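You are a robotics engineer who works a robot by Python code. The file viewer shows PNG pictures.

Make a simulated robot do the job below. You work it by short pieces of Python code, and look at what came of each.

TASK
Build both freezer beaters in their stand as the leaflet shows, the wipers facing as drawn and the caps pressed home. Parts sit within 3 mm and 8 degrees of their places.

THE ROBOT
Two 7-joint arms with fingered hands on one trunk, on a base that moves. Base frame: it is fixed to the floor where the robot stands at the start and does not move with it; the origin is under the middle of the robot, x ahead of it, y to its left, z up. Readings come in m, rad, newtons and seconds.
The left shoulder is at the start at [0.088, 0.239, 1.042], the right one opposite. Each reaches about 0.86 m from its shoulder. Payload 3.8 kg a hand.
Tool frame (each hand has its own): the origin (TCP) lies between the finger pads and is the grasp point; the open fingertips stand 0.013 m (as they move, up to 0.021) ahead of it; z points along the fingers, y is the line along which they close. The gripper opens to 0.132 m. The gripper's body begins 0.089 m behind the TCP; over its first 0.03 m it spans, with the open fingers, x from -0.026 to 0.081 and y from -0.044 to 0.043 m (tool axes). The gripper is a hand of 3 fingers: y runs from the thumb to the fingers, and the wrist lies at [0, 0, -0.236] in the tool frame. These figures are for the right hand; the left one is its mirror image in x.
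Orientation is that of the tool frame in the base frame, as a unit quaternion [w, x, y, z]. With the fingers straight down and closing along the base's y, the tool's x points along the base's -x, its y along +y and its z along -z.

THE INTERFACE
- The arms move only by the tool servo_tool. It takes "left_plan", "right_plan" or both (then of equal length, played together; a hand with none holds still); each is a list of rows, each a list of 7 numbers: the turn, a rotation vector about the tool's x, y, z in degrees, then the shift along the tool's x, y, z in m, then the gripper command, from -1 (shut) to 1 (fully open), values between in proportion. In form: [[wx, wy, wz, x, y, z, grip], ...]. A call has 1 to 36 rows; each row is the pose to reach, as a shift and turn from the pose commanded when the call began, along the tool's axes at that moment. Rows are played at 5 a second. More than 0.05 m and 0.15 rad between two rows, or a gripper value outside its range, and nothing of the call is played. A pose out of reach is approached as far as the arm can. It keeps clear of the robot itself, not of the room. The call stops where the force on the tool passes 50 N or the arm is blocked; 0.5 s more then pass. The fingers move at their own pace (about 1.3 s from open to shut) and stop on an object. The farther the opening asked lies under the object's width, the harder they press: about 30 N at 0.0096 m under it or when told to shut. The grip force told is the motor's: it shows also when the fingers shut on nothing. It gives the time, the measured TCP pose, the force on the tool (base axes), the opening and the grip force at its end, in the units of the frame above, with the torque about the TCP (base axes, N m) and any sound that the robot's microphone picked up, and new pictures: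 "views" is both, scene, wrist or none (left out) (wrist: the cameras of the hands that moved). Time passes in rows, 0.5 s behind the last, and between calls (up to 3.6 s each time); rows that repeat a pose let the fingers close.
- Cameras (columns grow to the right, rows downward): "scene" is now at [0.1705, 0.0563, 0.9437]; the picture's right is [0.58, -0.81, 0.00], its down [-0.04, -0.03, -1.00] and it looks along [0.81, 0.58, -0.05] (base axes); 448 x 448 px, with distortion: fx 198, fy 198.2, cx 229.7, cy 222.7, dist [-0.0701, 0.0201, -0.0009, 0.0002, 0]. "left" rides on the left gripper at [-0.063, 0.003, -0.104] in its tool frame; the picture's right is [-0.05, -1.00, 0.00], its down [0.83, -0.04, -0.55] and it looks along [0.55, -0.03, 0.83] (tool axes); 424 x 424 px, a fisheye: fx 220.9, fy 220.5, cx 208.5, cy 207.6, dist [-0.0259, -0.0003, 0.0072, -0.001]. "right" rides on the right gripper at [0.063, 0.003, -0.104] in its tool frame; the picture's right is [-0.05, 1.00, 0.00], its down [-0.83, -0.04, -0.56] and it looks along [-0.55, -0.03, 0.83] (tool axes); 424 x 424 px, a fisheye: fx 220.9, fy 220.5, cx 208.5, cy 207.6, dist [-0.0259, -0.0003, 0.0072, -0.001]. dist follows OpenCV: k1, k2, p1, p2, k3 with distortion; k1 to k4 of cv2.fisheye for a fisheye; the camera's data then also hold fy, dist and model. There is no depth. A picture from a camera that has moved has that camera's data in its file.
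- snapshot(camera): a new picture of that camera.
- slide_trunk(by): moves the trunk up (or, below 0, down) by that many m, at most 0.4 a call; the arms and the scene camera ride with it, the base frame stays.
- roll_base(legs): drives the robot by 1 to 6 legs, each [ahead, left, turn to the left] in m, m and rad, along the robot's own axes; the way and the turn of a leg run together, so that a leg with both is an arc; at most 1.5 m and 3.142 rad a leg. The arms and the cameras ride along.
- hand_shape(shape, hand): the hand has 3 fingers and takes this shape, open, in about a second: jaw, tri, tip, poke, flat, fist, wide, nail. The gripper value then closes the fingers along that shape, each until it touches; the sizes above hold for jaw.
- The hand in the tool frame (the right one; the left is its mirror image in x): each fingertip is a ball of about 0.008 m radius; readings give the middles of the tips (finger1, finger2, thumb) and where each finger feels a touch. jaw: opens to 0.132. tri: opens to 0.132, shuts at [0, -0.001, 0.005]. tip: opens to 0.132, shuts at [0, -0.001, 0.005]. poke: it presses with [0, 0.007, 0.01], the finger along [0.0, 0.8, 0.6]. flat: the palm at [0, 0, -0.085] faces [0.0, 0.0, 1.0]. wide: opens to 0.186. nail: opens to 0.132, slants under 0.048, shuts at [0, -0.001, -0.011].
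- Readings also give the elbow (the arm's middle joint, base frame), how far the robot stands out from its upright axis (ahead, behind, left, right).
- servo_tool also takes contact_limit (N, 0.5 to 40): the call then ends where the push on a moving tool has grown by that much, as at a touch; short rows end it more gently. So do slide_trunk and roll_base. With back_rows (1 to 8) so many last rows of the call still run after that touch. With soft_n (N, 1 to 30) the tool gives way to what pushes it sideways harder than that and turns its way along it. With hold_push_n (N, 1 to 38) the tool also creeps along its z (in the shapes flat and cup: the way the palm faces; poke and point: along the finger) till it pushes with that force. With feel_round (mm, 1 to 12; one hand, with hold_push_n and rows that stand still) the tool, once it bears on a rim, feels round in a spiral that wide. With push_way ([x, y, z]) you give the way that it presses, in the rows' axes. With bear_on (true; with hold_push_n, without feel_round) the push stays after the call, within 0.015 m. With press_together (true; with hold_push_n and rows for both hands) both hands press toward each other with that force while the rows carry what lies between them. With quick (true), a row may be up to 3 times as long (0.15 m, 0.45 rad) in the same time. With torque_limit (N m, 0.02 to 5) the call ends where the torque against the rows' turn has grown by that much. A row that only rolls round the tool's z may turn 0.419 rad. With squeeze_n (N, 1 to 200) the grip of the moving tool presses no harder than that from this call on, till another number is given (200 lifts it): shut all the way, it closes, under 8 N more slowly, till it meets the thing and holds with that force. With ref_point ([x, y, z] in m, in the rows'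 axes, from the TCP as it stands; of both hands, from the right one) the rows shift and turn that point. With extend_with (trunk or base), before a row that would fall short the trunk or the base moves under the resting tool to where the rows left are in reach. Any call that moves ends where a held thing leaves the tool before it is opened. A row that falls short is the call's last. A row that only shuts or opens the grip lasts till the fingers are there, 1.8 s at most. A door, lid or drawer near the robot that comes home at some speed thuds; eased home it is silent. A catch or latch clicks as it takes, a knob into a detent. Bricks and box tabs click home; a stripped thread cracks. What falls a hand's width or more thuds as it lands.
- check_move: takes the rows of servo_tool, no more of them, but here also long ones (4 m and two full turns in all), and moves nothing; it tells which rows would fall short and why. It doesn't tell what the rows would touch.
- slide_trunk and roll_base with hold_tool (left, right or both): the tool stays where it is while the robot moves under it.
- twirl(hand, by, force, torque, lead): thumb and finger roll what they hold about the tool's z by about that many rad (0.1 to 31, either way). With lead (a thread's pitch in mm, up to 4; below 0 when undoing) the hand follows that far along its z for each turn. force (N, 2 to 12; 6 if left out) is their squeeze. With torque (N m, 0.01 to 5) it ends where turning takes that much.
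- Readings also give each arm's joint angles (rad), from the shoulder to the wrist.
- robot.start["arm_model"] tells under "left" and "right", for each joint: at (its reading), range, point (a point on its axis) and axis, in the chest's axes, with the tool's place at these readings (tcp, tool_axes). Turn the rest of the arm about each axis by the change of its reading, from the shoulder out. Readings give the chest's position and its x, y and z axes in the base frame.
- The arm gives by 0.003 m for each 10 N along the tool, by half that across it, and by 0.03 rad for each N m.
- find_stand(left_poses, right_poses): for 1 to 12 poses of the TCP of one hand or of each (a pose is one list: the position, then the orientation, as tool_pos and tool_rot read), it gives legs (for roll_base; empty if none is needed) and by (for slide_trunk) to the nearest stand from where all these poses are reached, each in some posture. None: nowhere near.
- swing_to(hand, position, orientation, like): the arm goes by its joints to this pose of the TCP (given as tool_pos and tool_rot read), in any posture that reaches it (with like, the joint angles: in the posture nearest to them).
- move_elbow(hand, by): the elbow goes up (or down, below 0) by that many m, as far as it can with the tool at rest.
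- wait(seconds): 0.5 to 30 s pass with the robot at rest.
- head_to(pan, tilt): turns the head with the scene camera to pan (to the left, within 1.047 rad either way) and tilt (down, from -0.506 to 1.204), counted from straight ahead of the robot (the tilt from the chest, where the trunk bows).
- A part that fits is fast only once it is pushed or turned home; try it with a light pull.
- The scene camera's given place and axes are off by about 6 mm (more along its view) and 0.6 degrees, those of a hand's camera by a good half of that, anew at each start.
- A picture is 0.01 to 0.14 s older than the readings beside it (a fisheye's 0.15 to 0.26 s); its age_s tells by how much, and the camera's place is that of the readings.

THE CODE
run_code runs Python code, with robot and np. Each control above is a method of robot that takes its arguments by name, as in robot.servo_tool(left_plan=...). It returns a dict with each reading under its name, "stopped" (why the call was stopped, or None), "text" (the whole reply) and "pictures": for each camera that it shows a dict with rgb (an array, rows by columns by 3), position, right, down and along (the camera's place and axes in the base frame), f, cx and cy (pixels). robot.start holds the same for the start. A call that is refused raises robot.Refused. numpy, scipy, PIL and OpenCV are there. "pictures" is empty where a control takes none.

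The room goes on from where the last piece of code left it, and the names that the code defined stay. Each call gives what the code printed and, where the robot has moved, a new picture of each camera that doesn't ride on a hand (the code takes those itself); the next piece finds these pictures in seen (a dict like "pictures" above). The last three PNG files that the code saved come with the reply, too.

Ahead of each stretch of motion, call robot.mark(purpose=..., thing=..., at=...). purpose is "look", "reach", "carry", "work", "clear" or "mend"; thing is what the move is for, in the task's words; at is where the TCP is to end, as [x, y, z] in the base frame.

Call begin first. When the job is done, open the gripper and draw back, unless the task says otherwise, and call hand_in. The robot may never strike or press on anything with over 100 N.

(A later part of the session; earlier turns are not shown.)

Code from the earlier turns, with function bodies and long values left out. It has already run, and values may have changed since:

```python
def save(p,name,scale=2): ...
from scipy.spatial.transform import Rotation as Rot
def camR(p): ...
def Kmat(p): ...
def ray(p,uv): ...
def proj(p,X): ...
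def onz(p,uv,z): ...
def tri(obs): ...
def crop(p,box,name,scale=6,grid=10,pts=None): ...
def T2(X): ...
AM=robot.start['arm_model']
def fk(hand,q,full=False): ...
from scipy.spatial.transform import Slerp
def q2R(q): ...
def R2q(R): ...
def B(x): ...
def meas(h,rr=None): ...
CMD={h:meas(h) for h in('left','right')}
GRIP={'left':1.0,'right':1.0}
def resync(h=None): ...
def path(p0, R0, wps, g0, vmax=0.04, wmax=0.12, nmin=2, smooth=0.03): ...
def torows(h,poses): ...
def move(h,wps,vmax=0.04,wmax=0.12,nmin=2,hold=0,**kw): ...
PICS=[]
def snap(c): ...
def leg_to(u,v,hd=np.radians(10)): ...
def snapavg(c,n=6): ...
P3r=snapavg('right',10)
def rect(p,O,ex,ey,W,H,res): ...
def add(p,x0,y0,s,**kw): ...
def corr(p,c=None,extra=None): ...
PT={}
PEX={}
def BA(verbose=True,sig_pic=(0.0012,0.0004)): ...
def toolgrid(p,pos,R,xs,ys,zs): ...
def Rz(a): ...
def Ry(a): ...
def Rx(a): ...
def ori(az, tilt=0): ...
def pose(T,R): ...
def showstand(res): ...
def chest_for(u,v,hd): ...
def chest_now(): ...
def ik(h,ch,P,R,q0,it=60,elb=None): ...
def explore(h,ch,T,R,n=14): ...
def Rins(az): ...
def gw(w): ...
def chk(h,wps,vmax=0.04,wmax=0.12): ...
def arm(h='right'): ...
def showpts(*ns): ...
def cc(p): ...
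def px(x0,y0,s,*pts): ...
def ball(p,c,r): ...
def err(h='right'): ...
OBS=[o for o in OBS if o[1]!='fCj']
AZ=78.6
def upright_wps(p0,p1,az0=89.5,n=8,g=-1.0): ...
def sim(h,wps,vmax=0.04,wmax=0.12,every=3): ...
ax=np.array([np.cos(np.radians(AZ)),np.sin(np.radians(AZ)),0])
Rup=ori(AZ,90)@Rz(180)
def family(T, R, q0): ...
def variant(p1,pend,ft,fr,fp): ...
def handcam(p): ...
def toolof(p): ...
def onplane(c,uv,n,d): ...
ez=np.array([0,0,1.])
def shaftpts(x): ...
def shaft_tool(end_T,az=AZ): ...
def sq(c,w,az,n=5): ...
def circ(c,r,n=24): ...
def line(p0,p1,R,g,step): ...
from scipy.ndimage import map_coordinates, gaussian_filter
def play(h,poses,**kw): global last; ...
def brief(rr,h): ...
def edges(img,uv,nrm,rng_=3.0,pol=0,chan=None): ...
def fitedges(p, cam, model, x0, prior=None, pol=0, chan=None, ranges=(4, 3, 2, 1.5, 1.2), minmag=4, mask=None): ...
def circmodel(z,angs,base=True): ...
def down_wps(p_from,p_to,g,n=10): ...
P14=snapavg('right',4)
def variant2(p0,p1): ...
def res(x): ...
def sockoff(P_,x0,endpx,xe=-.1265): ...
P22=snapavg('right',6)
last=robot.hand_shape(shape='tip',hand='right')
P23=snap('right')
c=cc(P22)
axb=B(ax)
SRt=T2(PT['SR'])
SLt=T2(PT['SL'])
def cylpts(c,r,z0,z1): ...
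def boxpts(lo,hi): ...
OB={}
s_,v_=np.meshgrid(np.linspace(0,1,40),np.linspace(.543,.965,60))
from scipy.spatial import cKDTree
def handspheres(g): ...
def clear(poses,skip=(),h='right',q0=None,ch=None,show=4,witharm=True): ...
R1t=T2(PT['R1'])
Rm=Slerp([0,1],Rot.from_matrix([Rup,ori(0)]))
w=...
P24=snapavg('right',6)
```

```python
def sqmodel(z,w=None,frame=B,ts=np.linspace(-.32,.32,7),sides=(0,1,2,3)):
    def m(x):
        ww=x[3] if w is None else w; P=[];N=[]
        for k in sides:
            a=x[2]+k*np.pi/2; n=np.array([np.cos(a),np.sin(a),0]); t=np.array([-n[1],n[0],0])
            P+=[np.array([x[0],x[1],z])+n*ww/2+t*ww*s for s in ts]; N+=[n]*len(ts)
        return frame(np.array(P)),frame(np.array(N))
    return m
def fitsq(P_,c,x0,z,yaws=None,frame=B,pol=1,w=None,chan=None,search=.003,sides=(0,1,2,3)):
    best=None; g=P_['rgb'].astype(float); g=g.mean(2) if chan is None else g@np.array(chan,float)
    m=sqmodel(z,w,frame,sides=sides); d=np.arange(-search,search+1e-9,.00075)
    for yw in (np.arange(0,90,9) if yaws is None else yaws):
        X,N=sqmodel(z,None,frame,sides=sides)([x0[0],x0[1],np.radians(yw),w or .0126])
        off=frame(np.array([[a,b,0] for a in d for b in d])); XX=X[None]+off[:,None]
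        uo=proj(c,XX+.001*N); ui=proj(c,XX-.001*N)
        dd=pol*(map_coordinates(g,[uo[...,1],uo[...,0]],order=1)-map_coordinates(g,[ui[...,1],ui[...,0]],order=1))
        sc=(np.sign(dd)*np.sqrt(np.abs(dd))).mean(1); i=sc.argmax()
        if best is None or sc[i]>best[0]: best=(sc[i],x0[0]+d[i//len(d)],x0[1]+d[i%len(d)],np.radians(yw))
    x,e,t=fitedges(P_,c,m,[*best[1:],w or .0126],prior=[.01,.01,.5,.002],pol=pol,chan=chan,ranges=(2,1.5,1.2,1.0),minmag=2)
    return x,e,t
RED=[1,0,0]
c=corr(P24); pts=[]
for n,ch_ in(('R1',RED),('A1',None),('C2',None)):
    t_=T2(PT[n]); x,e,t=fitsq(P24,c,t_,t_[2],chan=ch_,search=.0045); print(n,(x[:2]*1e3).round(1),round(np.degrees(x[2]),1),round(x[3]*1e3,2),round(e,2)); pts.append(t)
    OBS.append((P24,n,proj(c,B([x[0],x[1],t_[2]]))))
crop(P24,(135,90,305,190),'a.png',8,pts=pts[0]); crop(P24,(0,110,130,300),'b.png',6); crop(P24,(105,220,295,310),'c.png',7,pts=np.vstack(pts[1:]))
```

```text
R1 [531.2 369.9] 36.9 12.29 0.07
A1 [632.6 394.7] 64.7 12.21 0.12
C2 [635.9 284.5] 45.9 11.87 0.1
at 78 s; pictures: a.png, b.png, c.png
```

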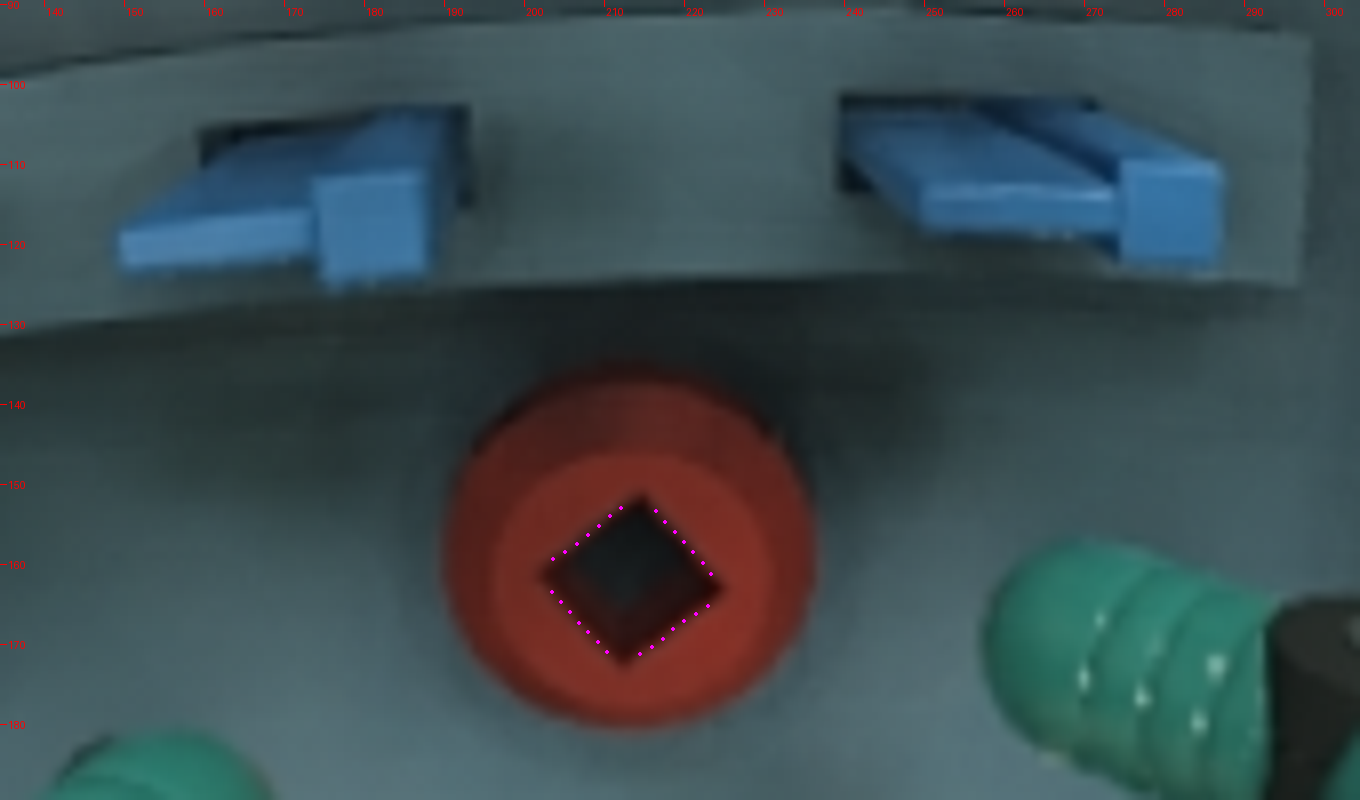

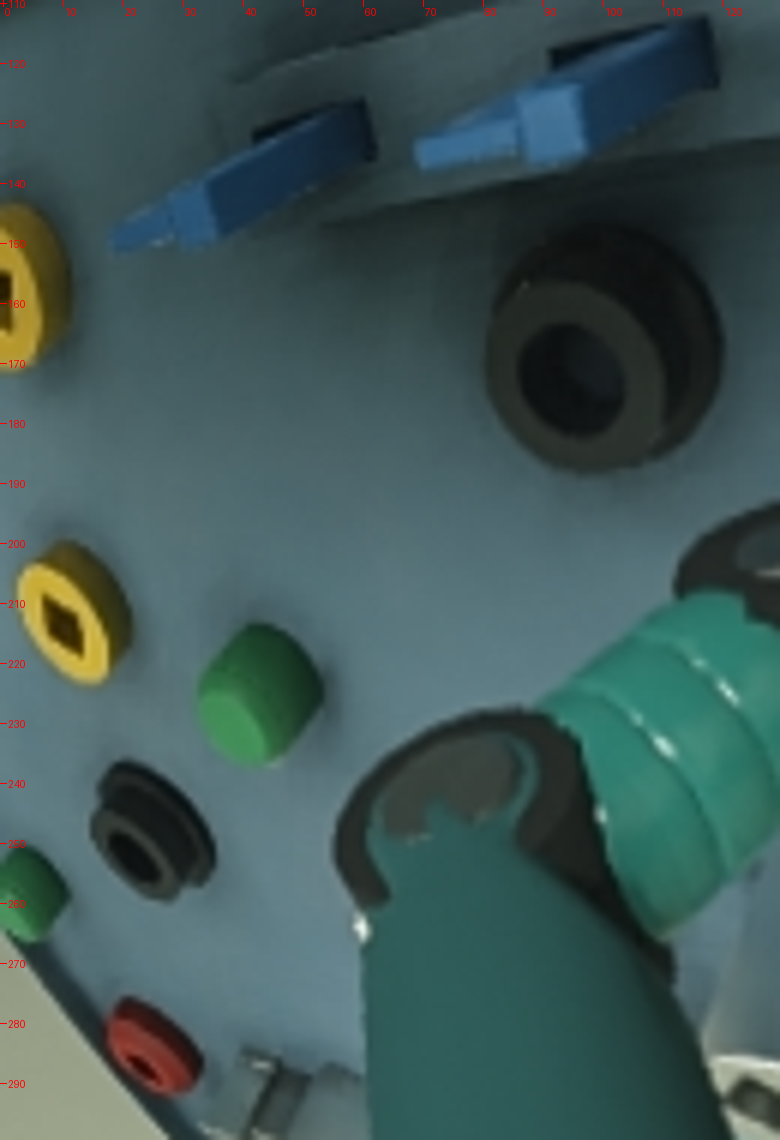

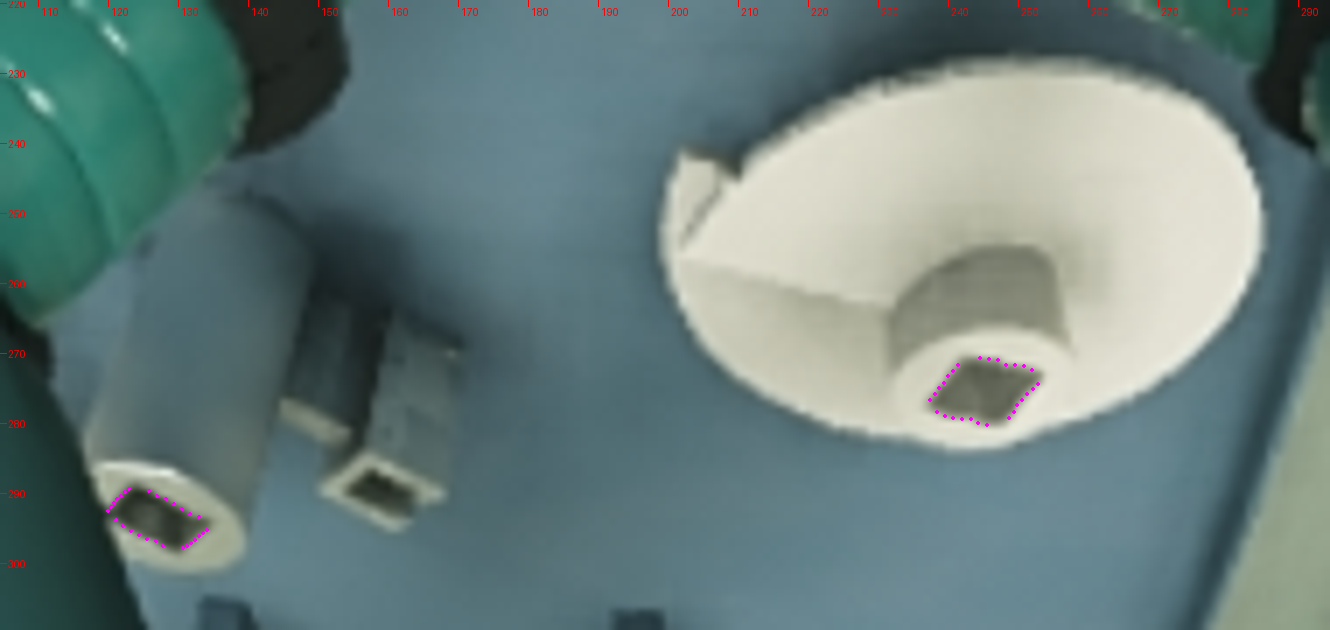

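```python
add(P24,135,90,8,W2=(372,229),W1=(1170,213))
add(P24,0,110,6,W3=(553,124),W4=(193,216),K1=(572,379),Y2=(63,625),G1=(232,727),K2=(131,856),R2=(143,1068))
add(P24,105,220,7,C2s=(380,491))
names,cov=BA(sig_pic=(0.0015,0.001)); showpts('SR','SL','R1','R2','Y1','Y2','K1','K2','G1','C2','C2s','A1','W1','W2')
for i in sorted(PEX): print(i,PICS[i]['cam'],np.degrees(PEX[i][:3]).round(2),(PEX[i][3:]*1e3).round(1))
c=cc(P24); x,e,t=fitsq(P24,c,T2(PT['R1']),T2(PT['R1'])[2],chan=RED); print(x)
```

```text
scene [-0.07 -0.07  0.5 ] [2.2 3.9 7.1] +- [0.11 0.1  0.09] [1.  1.3 1. ]
left [-0.18  0.2   0.35] [-0.3 -0.2 -3.9] +- [0.25 0.18 0.2 ] [1.5 1.4 1.7]
right [0.16 0.24 0.12] [-2.7  1.8  3.3] +- [0.09 0.08 0.09] [0.6 0.7 0.9]
rms 0.33213325638966057 [(11, 'A2', array([ 1. , -0.6])), (12, 'W4', array([-0.1, -1.3]))]
SR [0.7558 0.5838 0.8674] [0.5 0.9 1. ]
SL [0.7835 0.7212 0.8675] [0.7 1.4 1.2]
R1 [0.5335 0.3699 0.84  ] [0.6 0.6 0.9]
R2 [0.7322 0.0112 0.8411] [1.2 0.8 1.1]
Y1 [0.4997 0.1384 0.8359] [0.8 0.7 1. ]
Y2 [0.5715 0.1135 0.836 ] [0.8 0.7 1. ]
K1 [0.5337 0.2709 0.8388] [0.7 0.6 1. ]
K2 [0.6353 0.0933 0.8402] [1.  0.8 1.1]
G1 [0.5919 0.1674 0.844 ] [0.9 0.7 1.1]
C2 [0.641  0.2822 0.8807] [0.6 0.6 0.9]
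C2s [0.6646 0.3061 0.8576] [0.6 0.6 0.9]
A1 [0.6378 0.3953 0.862 ] [0.7 0.6 1. ]
W1 [0.4925 0.4079 0.8756] [0.6 0.6 1.1]
W2 [0.4924 0.3539 0.8757] [0.6 0.6 1.2]
4 scene [-0.01  0.06  0.06] [ 0.2  1.  -0.4]
6 right [-0.06  0.03 -0.  ] [ 0.7  0.3 -0.9]
7 scene [ 0.04 -0.04  0.02] [-0.  -0.4  0.6]
8 scene [-0.02 -0.02 -0.02] [ 0.3 -0.2 -0.3]
9 scene [-0.02 -0.01 -0.04] [-0.3 -0.   0.2]
10 right [-0.06  0.02  0.02] [0.3 0.4 0.8]
11 right [ 0.18 -0.06 -0.  ] [-1.  -2.4  0.4]
12 left [-0.02  0.02  0.03] [-0.  -0.  -0.2]
15 right [ 0.03 -0.02  0.03] [0.2 1.2 0.6]
17 right [ 0.02  0.02 -0.  ] [ 0.3 -0.6 -0. ]
18 right [-0.04 -0.   -0.04] [ 0.6  0.9 -0.5]
20 right [0.01 0.   0.  ] [-0.3 -0.4 -0.1]
24 right [-0.02  0.01 -0.02] [-0.7 -0.8  0.5]
28 right [ 0.02 -0.01  0.01] [-0.4 -0.7  0.4]
32 right [-0.01 -0.    0.  ] [-0.1  0.3  0.4]
34 right [-0.01  0.03  0.03] [ 0.   2.  -1.9]
[0.53342765 0.36996422 0.6444986  0.01255911]
at 78 s; pictures: none, as the robot has not moved
```

```python
def toolof2(p):
    if p['id'] not in PEX: return toolof(p)
    c=cc(p); h=handcam(p); R=camR(c)@camR(h).T; return c['position']-R@h['position'],R
pt,Rt=toolof2(P24); print(T2(pt),T2(toolof(P24)[0]),T2(CMD['right'][0]))
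p0,R0=CMD['right']
tgt=PT['R1']-R0@[0,.0015,0]; d=tgt-pt; 
p1=p0+[d[0],d[1],0]; p1[2]=.85; p2=p1.copy(); p2[2]=.832
g=gw(.046)
move('right',[(p1+[0,0,.015],R0,g),(p1,R0,g)],0.015)
play('right',line(p1,p2,R0,g,.002),contact_limit=3)
P25=snap('right'); print(T2(toolof(P25)[0]),last['right_fingertips'])
crop(P25,(130,130,300,250),'a.png',7)
```

```text
[0.5322093  0.36866979 0.89062637] [0.53160608 0.36861709 0.88797251] [0.53357193 0.36977231 0.89      ]
t=79.5 right T[0.5326 0.366  0.8496] cmd-meas(mm)[2.2 3.6 0.4] rot[-0.1  0.1 -0.3] F[-0.1  0.3 -1.2] M[-0.02  0.01  0.05] w=0.0448 gf=0.2
t=81.5 right T[0.5338 0.3674 0.8404] cmd-meas(mm)[1.  2.1 0. ] rot[-0.1  0.1 -0.3] F[-0.8  0.6  0.8] M[ 0.01 -0.01 -0.01] w=0.0449 gf=0.0
    right_touch: [-, [-0.0102, 0.0316, 0.0149], -]
    stopped in row 7 (right hand): the force on the tool changed by as much as was asked; the commanded pose now lies on the row's line, as far along as the tool got
[0.53279991 0.36731692 0.83908018] [[0.0122, 0.0309, 0.0052], [-0.0117, 0.0309, 0.0054], [-0.0002, -0.0319, 0.0046]]
at 81 s; pictures: scene, a.png
```

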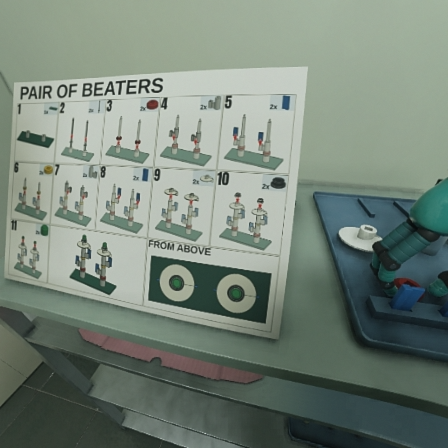

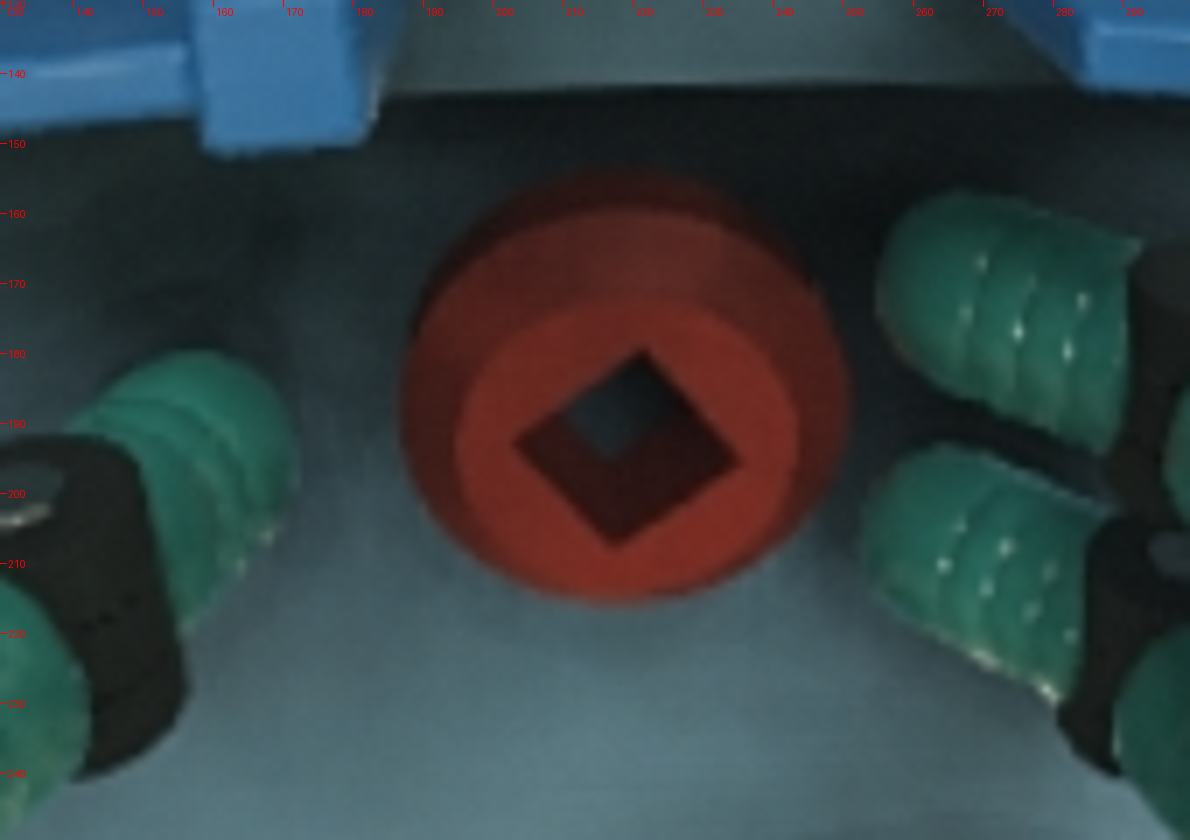

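```python
I3=lambda x: np.asarray(x,float)
hc=handcam(P25)
for zt in(-.001,0,.001):
    x,e,t=fitsq(P25,hc,[0,.002],zt,frame=I3,chan=RED); print(zt,(x[[0,1,3]]*1e3).round(2),round(np.degrees(x[2]),1),round(e,2))
p0,R0=CMD['right']
play('right',[(p0+[0,0,.0003],R0,-1.)],squeeze_n=12); print(last['right_fingertips'])
P26=snapavg('right',3)
crop(P26,(130,130,300,250),'a.png',7)
```

```text
-0.001 [ 0.99  3.38 12.61] 53.3 0.05
0 [ 0.41  3.41 12.73] 53.3 0.05
0.001 [-0.17  3.44 12.86] 53.3 0.05
t=82.5 right T[0.5327 0.3675 0.84  ] cmd-meas(mm)[2.1 2.1 0.7] rot[-0.1  0.2 -0.3] F[-0.6  0.3  0.6] M[-0.01 -0.03  0.03] w=0.0278 gf=10.0
    right_touch: [[0.0087, 0.0188, 0.0063], [-0.0073, 0.0183, 0.0062], [0.0001, -0.016, 0.006]]
[[0.0116, 0.0244, 0.0045], [-0.0123, 0.0231, 0.0063], [-0.0006, -0.0222, 0.0043]]
at 83 s; pictures: scene, a.png
```

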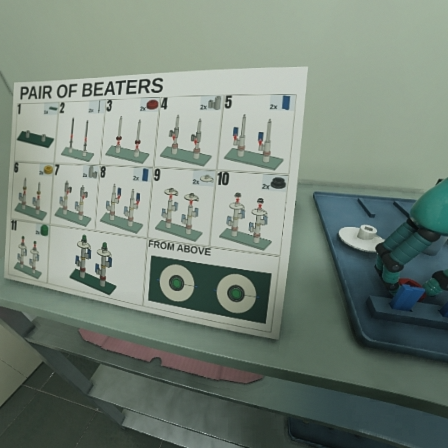

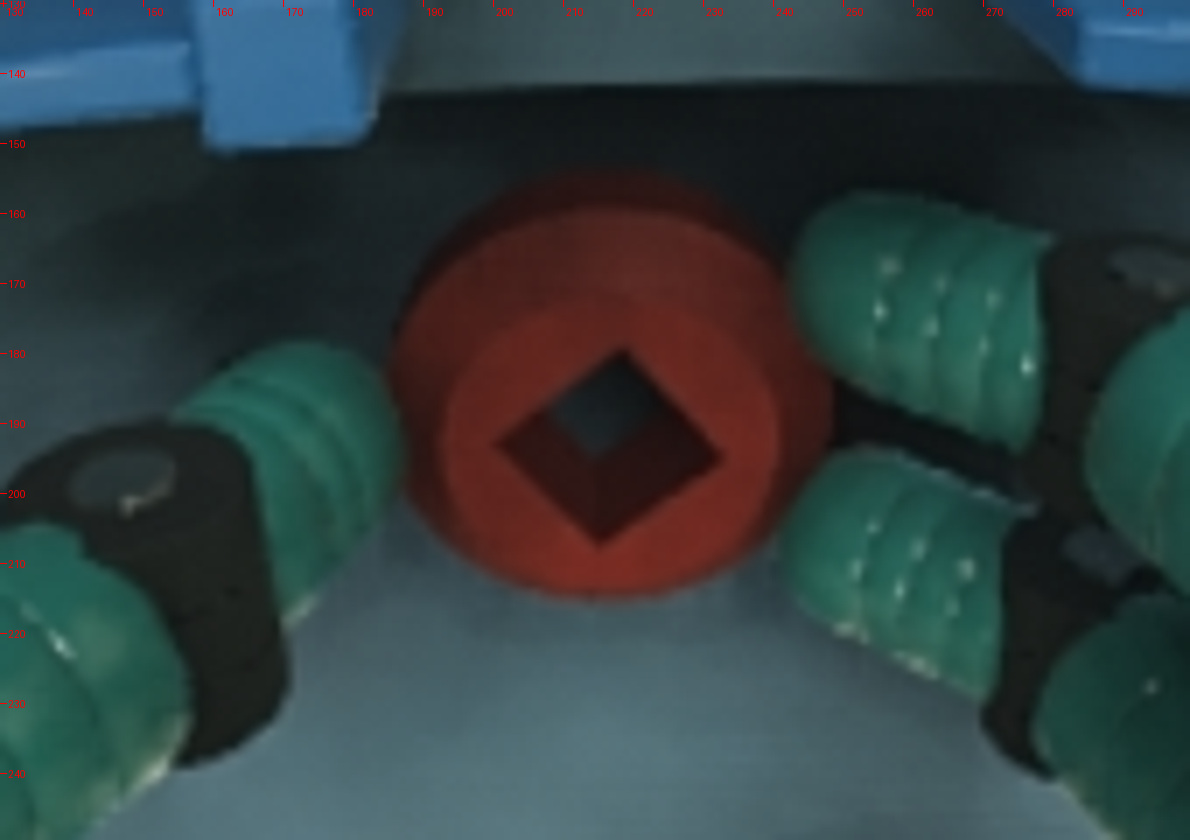

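```python
def inhand_sq(P_,zt,chan=None,x0=(0,.002),search=.003,yaws=None):
    x,e,t=fitsq(P_,handcam(P_),x0,zt,frame=I3,chan=chan,search=search,yaws=yaws); print('in hand',(x[[0,1,3]]*1e3).round(2),round(np.degrees(x[2]),1),round(e,2)); return x,t
xh,_=inhand_sq(P26,-.001,RED)
az=(AZ-180+np.degrees(xh[2]))%90; print(az)
Rp=ori(az); SH_Z=1.056
hov=B([SRt[0],SRt[1],SH_Z+.04+.0145])-Rp@[xh[0],xh[1],0]
p0,R0=CMD['right']
w=[(p0+[0,0,.06],R0,-1.),(B([.66,.44,1.08]),ori(az*.7),-1.),(hov+B([-.03,-.04,.005]),Rp,-1.),(hov,Rp,-1.)]
OB.pop('R1')
cl,_=clear(path(p0,R0,w+[(hov-[0,0,.11],Rp,-1.)],-1.)[2:],skip=('SR',))
robot.mark(purpose="carry",thing="red ring onto the right shaft",at=list(hov-[0,0,.115]))
if 'every row' in chk('right',w)['text'] and cl>0.005:
    move('right',w,hold=1); arm()
    P27=snapavg('right',6); crop(P27,(0,0,424,424),'a.png',2,20); crop(P27,(160,90,270,220),'b.png',9)
```

```text
in hand [ 1.2   2.04 12.55] 52.7 0.05
41.29736701638242
clearance [('W1', 50, 0), ('W2', 56, 0), ('A1', 65, 0), ('leaflet', 71, 4)] of 14 qend [ 1.49  0.78 -0.91  1.02  1.36 -1.78 -1.27] elbow [0.58 0.35 1.18] margin 0.0 ikfail []
check: 14 every row is in reach
right fingertips at the last pose, as now bent (base frame): [[0.618, 0.71, 1.105], [0.634, 0.728, 1.104], [0.662, 0.69, 1.105]]
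t=85.8 right T[0.7569 0.5829 1.1104] cmd-meas(mm)[ 1.2 -0.   0.1] rot[ 0.1  0.  -0. ] F[0.7 0.7 0.4] M[-0.01 -0.02  0.  ] w=0.0285 gf=11.4
    right_touch: [[0.009, 0.0186, 0.0061], [-0.0076, 0.0181, 0.0052], [0.0, -0.0156, 0.0053]]
q [1.77, 0.82, -1.121, 0.892, 1.583, -1.852, -1.307] elbow [0.575 0.363 1.264] chest [0.107 0.494 1.18 ]
at 86 s; pictures: scene, a.png, b.png
```

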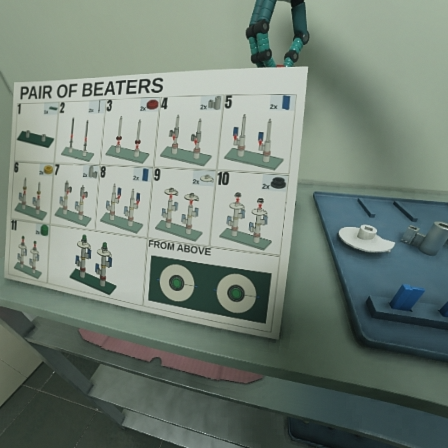

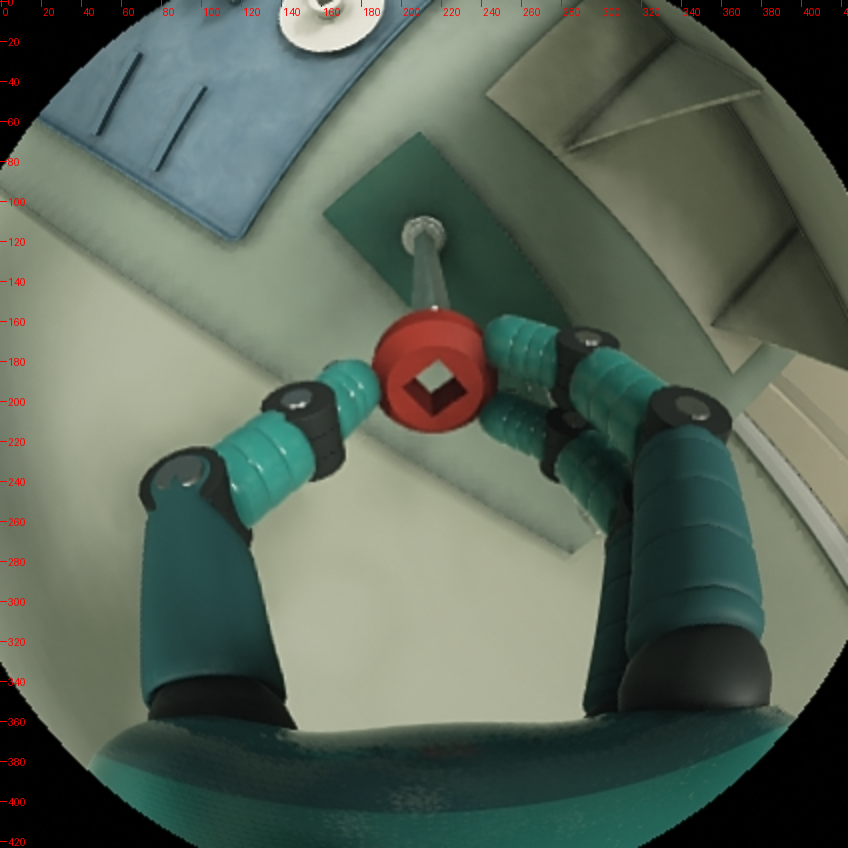

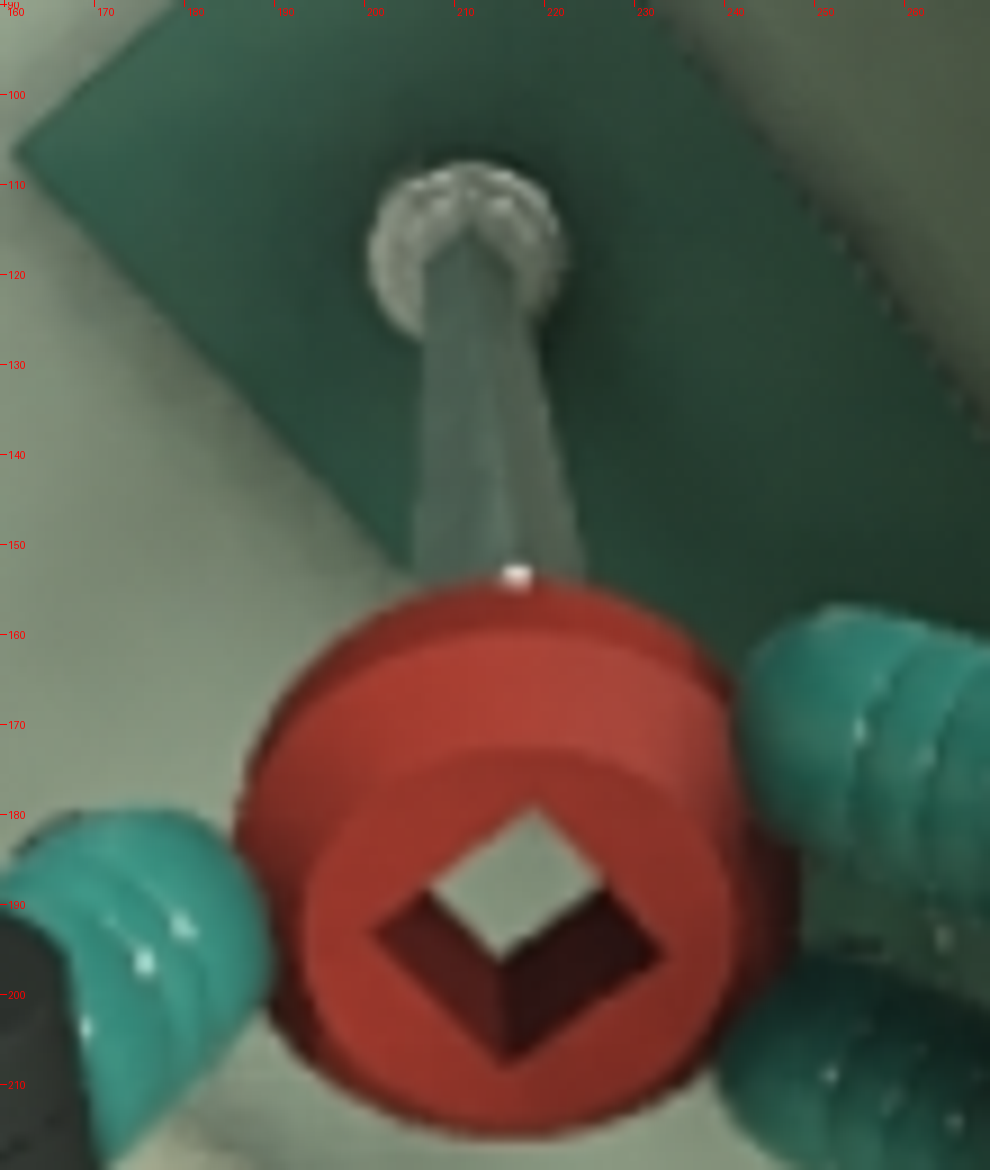

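```python
c=corr(P27); pt,Rt=toolof(P27); print(T2(pt).round(4))
xs,e,t=fitedges(P27,c,circmodel(.8675,np.arange(90,350,8)),[SRt[0],SRt[1],.017],pol=-1); print('socket',(xs*1e3).round(1),e)
crop(P27,(195,100,235,165),'a.png',18,5,pts=t)
cor=T2(onz(c,px(160,90,9,(517,565))[0],SH_Z)); print('corner',cor.round(4),'-> centre',(cor+Rz(AZ-45)@[.0085,0,0]).round(4))
def shaftmodel(base,zs):
    def m(x):
        P=[];N=[]
        cdir=T2(c['position'])[:2]-x[:2]; side=np.array([-cdir[1],cdir[0],0])/np.linalg.norm(cdir)
        cs=np.array([[np.cos(x[2]+np.pi/4+k*np.pi/2),np.sin(x[2]+np.pi/4+k*np.pi/2),0] for k in range(4)])*(x[3]/np.sqrt(2))
        for sg in(1,-1):
            k=(cs@side*sg).argmax()
            for z in zs:
                f=(z-.8675)/(SH_Z-.8675); P.append(np.r_[np.array(base[:2])*(1-f)+x[:2]*f,z]+cs[k]); N.append(side*sg)
        return B(np.array(P)),B(np.array(N))
    m.tan=lambda x: np.array([[0,0,1.]]*(2*len(zs)))
    return m
x,e,t=fitedges(P27,c,shaftmodel(xs,np.linspace(.93,1.035,22)),[xs[0],xs[1],np.radians(AZ),.012],prior=[.002,.002,.02,.0005],pol=-1,minmag=2); print((x[[0,1,3]]*1e3).round(2),np.degrees(x[2]),e)
xh,_=inhand_sq(P27,-.001,None,search=.001,yaws=[53]) if False else inhand_sq(P27,-.001,[1,-1,0],search=.001,yaws=[53])
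Hb=T2(pt+Rt@[xh[0],xh[1],.0145]); print('hole bottom',Hb.round(4))
print('inner corner ray',(onplane(handcam(P27),px(160,90,9,(500,962))[0],ez,.0142)*1e3).round(2),'top corner',(onplane(handcam(P27),px(160,90,9,(506,1067))[0],ez,-.001)*1e3).round(2))
print('P25 inner',(onplane(handcam(P27),px(130,130,7,(611,461))[0],ez,.0142)*1e3).round(2),'top corner',(onplane(handcam(P27),px(130,130,7,(616,549))[0],ez,-.001)*1e3).round(2))
crop(P27,(195,100,235,165),'a.png',18,5,pts=t)
```

```text
[0.7568 0.5807 1.1105]
socket [757.1 584.5  17.1] 0.11403007287901189
corner [0.7501 0.5806 1.056 ] -> centre [0.7572 0.5853 1.056 ]
[756.4  585.23  11.26] 78.72704009582391 0.18804557188748366
in hand [ 0.95  2.26 12.68] 52.9 0.1
hole bottom [0.7546 0.5817 1.096 ]
inner corner ray [-9.28  1.27 14.2 ] top corner [-7.77  1.23 -1.  ]
P25 inner [-8.6   2.35 14.2 ] top corner [-7.74  2.21 -1.  ]
at 86 s; pictures: a.png
```

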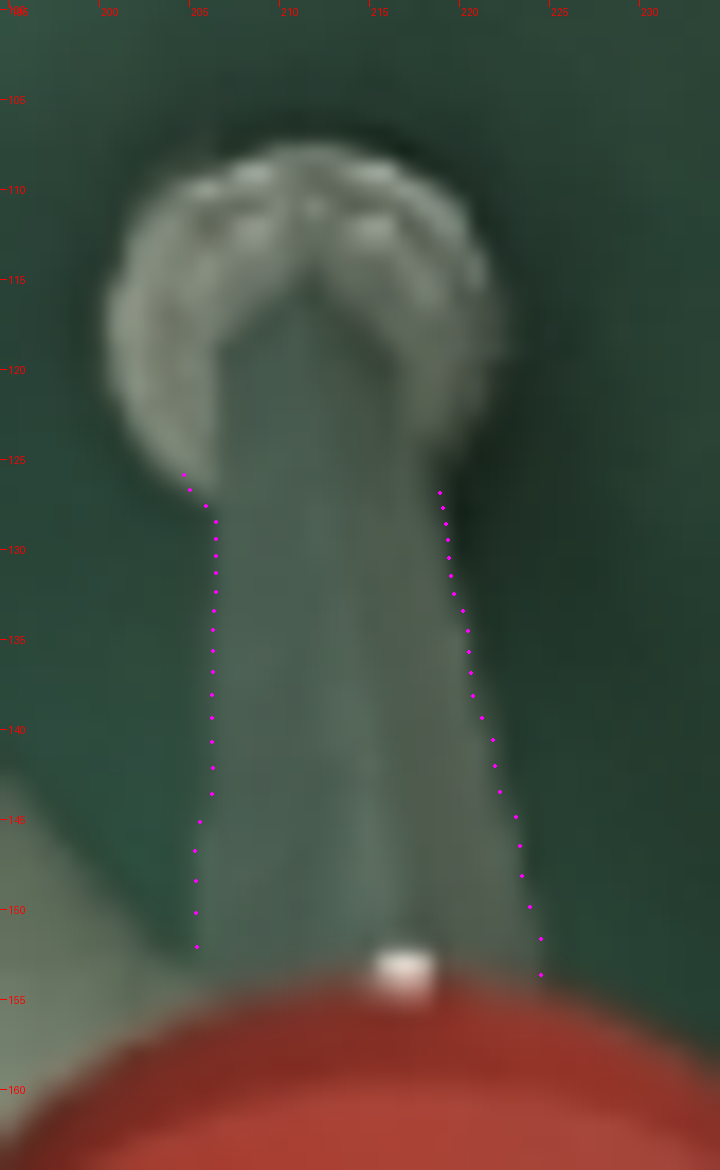

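```python
p0,R0=CMD['right']
p1=p0+B([.0017,.0031,-.018]); p2=p1+[0,0,-.018]
move('right',[(p1,R0,-1.),(p2,R0,-1.)],0.008,hold=1)
P28=snapavg('right',6); print(T2(toolof(P28)[0]).round(4)); crop(P28,(175,110,260,220),'a.png',11,5)
```

```text
t=87.5 right T[0.7582 0.5833 1.074 ] cmd-meas(mm)[1.6 2.7 0.5] rot[0.  0.3 0.1] F[ 0.   0.1 -0.2] M[-0.02  0.03  0.  ] w=0.0285 gf=12.2
    right_touch: [[0.0082, 0.0175, 0.0054], [-0.0079, 0.0179, 0.0052], [-0.0003, -0.015, 0.006]]
[0.7583 0.584  1.074 ]
at 87 s; pictures: scene, a.png
```

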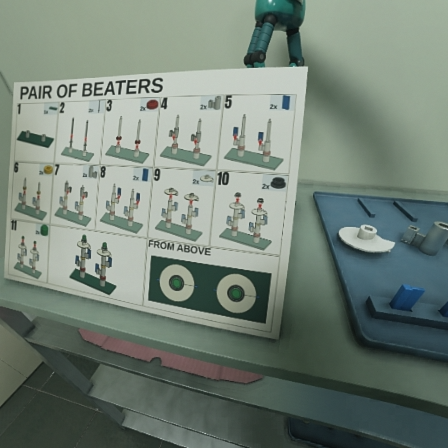

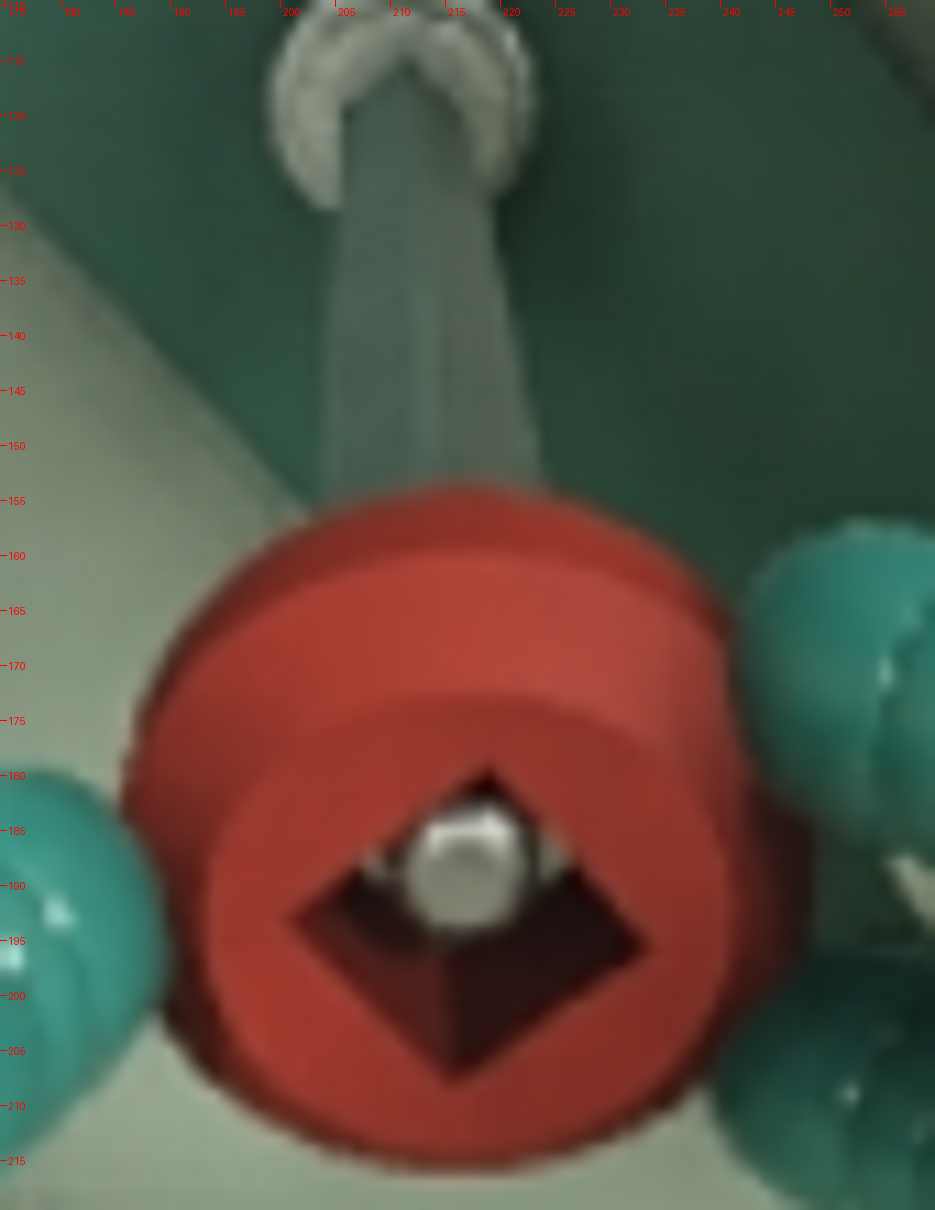

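```python
TIP_Z=1.0703
def align_report(P_,S_,hole_tool,tippx=None,zs=None,sock=True,zsock=.8675,rs=.017):
    global c
    c=corr(P_); pt,Rt=toolof(P_); Hb=T2(pt+Rt@hole_tool); out={}
    xs=S_[:2]
    if sock:
        a0=np.degrees(np.arctan2(*(T2(c['position'])-S_)[1::-1]))
        xs,e,t=fitedges(P_,c,circmodel(zsock,a0+np.arange(-120,121,8)),[S_[0],S_[1],rs],pol=-1); out['sock']=xs[:2]-Hb[:2]; print('socket',(xs*1e3).round(1),round(e,2),'off',(out['sock']*1e3).round(2))
    if zs is not None:
        x,e,t=fitedges(P_,c,shaftmodel(xs,zs),[xs[0],xs[1],np.radians(AZ),.0113],prior=[.002,.002,.02,.0005],pol=-1,minmag=2); out['edge']=x[:2]-Hb[:2]; print('edges',(x[[0,1,3]]*1e3).round(1),round(e,2),'off',(out['edge']*1e3).round(2))
    if tippx is not None:
        X=T2(onz(c,tippx,TIP_Z)); out['tip']=X[:2]-Hb[:2]; print('tip',(X*1e3).round(1),'off',(out['tip']*1e3).round(2))
    print('hole',(Hb*1e3).round(1)); return out
ht=np.array([.0005,.00226,.0135])
o=align_report(P28,SRt,ht,px(175,110,11,(466,871))[0],np.linspace(.94,1.02,20))
```

```text
socket [755.1 583.9  16.8] 0.08 off [-1.4  -1.56]
edges [754.1 583.2  11.1] 0.13 off [-2.41 -2.26]
tip [ 755.4  584.6 1070.3] off [-1.06 -0.79]
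hole [ 756.5  585.4 1060.5]
at 87 s; pictures: none, as the robot has not moved
```

```python
p0,R0=CMD['right']
p1=p0+B([-.0011,-.0009,-.002]); p2=p1+[0,0,-.012]
play('right',[(p1,R0,-1.),(p1,R0,-1.)]+line(p1,p2,R0,-1.,.0015),contact_limit=2.5)
P29=snapavg('right',4); print(T2(toolof(P29)[0]).round(4)); crop(P29,(175,110,260,220),'a.png',11,5)
```

```text
t=89.9 right T[0.7567 0.5836 1.0599] cmd-meas(mm)[2.  1.5 0.6] rot[0.  0.3 0.1] F[ 0.1 -0.   1.5] M[-0.04  0.02  0.02] w=0.0285 gf=12.1
    right_touch: [[0.0091, 0.0184, 0.0056], [-0.0079, 0.0187, 0.0048], [-0.0003, -0.0145, 0.0066]]
[0.7578 0.5843 1.0595]
at 90 s; pictures: scene, a.png
```

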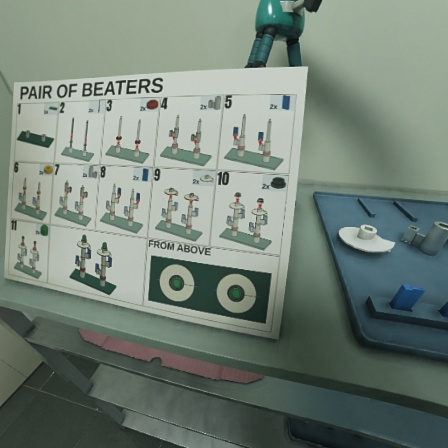

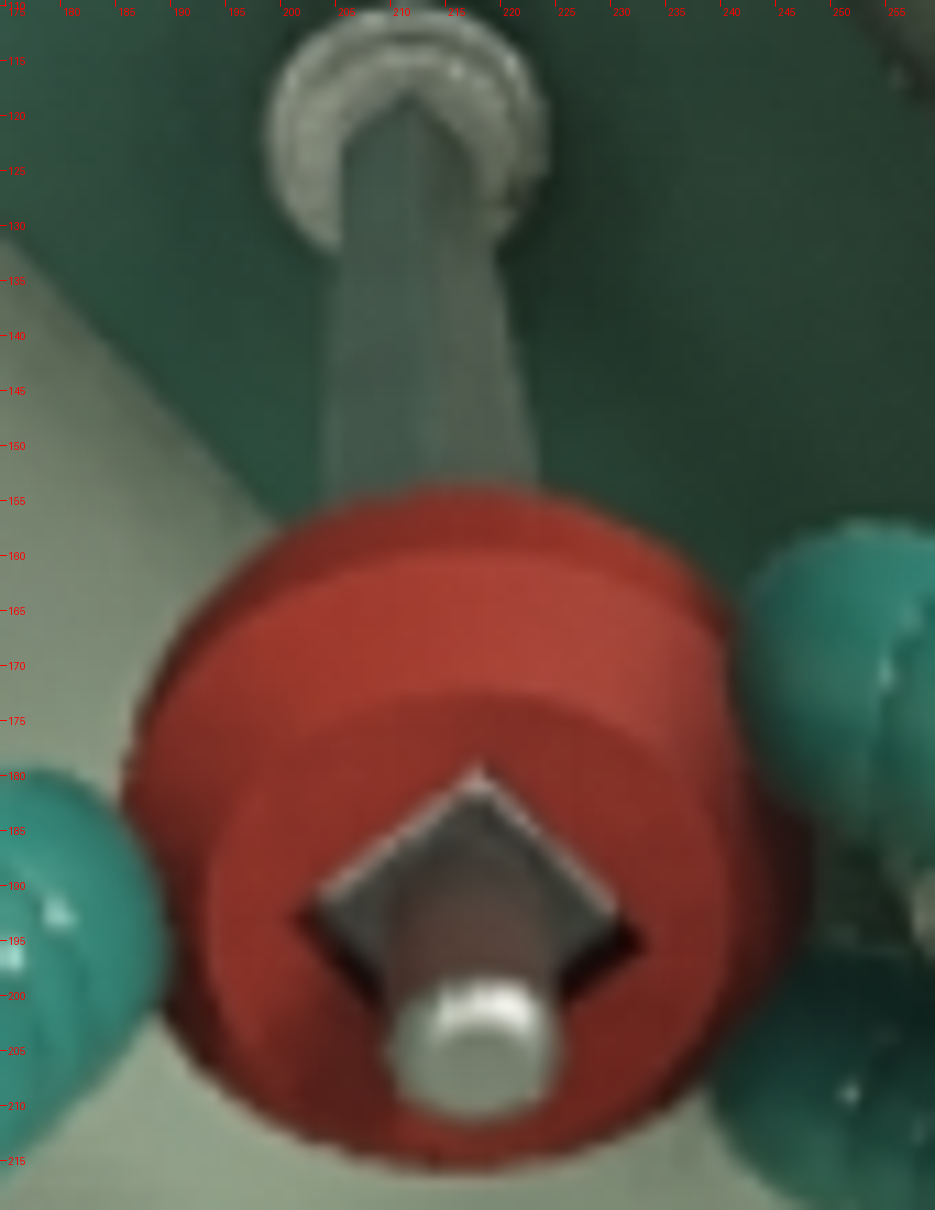

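```python
hc=handcam(P29); d=ray(hc,px(175,110,11,(474,1050))[0]); t=(.0008-hc['position'][0])/d[0]; X=hc['position']+t*d; print('tip in tool',X.round(4),'z',toolof(P29)[0][2]-X[2])
p0,R0=CMD['right']; p1=p0.copy(); p1[2]=.995
play('right',line(p0,p1,R0,-1.,.005),contact_limit=6)
P30=snap('right'); crop(P30,(100,100,330,400),'a.png',4)
```

```text
tip in tool [ 0.0008  0.0021 -0.0112] z 1.0706647960921298
t=93.1 right T[0.7576 0.5827 0.9954] cmd-meas(mm)[ 1.1  2.4 -0.4] rot[0.  0.3 0.1] F[-0.5 -0.1  0. ] M[ 0.01  0.01 -0.01] w=0.0285 gf=11.9
    right_touch: [[0.0093, 0.0187, 0.0066], [-0.0069, 0.0179, 0.0048], [-0.0005, -0.0157, 0.0057]]
at 93 s; pictures: scene, a.png
```

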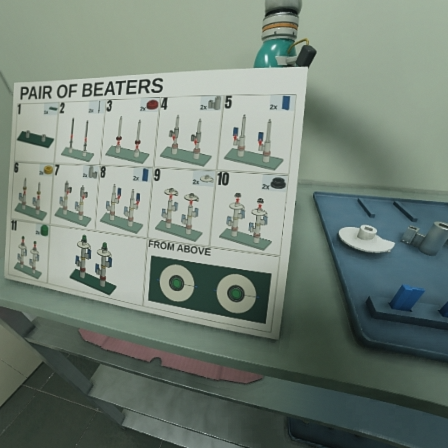

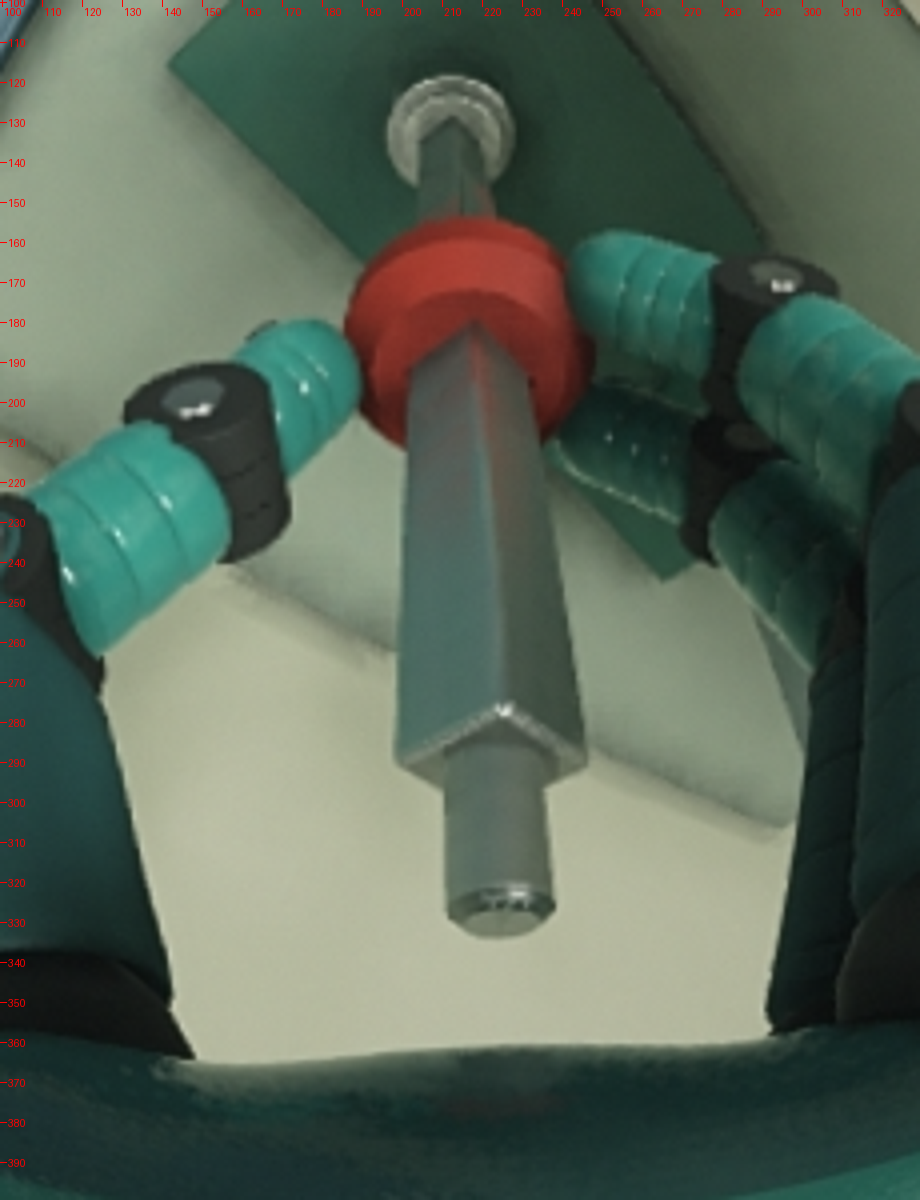

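```python
p0,R0=CMD['right']; p1=p0-[0,0,.004]
robot.mark(purpose="clear",thing="red ring on the right shaft",at=list(p0+[0,0,.115]))
play('right',[(p1,R0,-1.),(p1,R0,gw(.046))])
P31=snapavg('right',3); crop(P31,(160,100,270,200),'a.png',9)
```

```text
t=94.4 right T[0.7569 0.585  0.99  ] cmd-meas(mm)[1.8 0.1 1. ] rot[0.  0.3 0.1] F[ 0.4 -0.6  0.1] M[-0.01 -0.04 -0.01] w=0.0451 gf=0.0
at 94 s; pictures: scene, a.png
```

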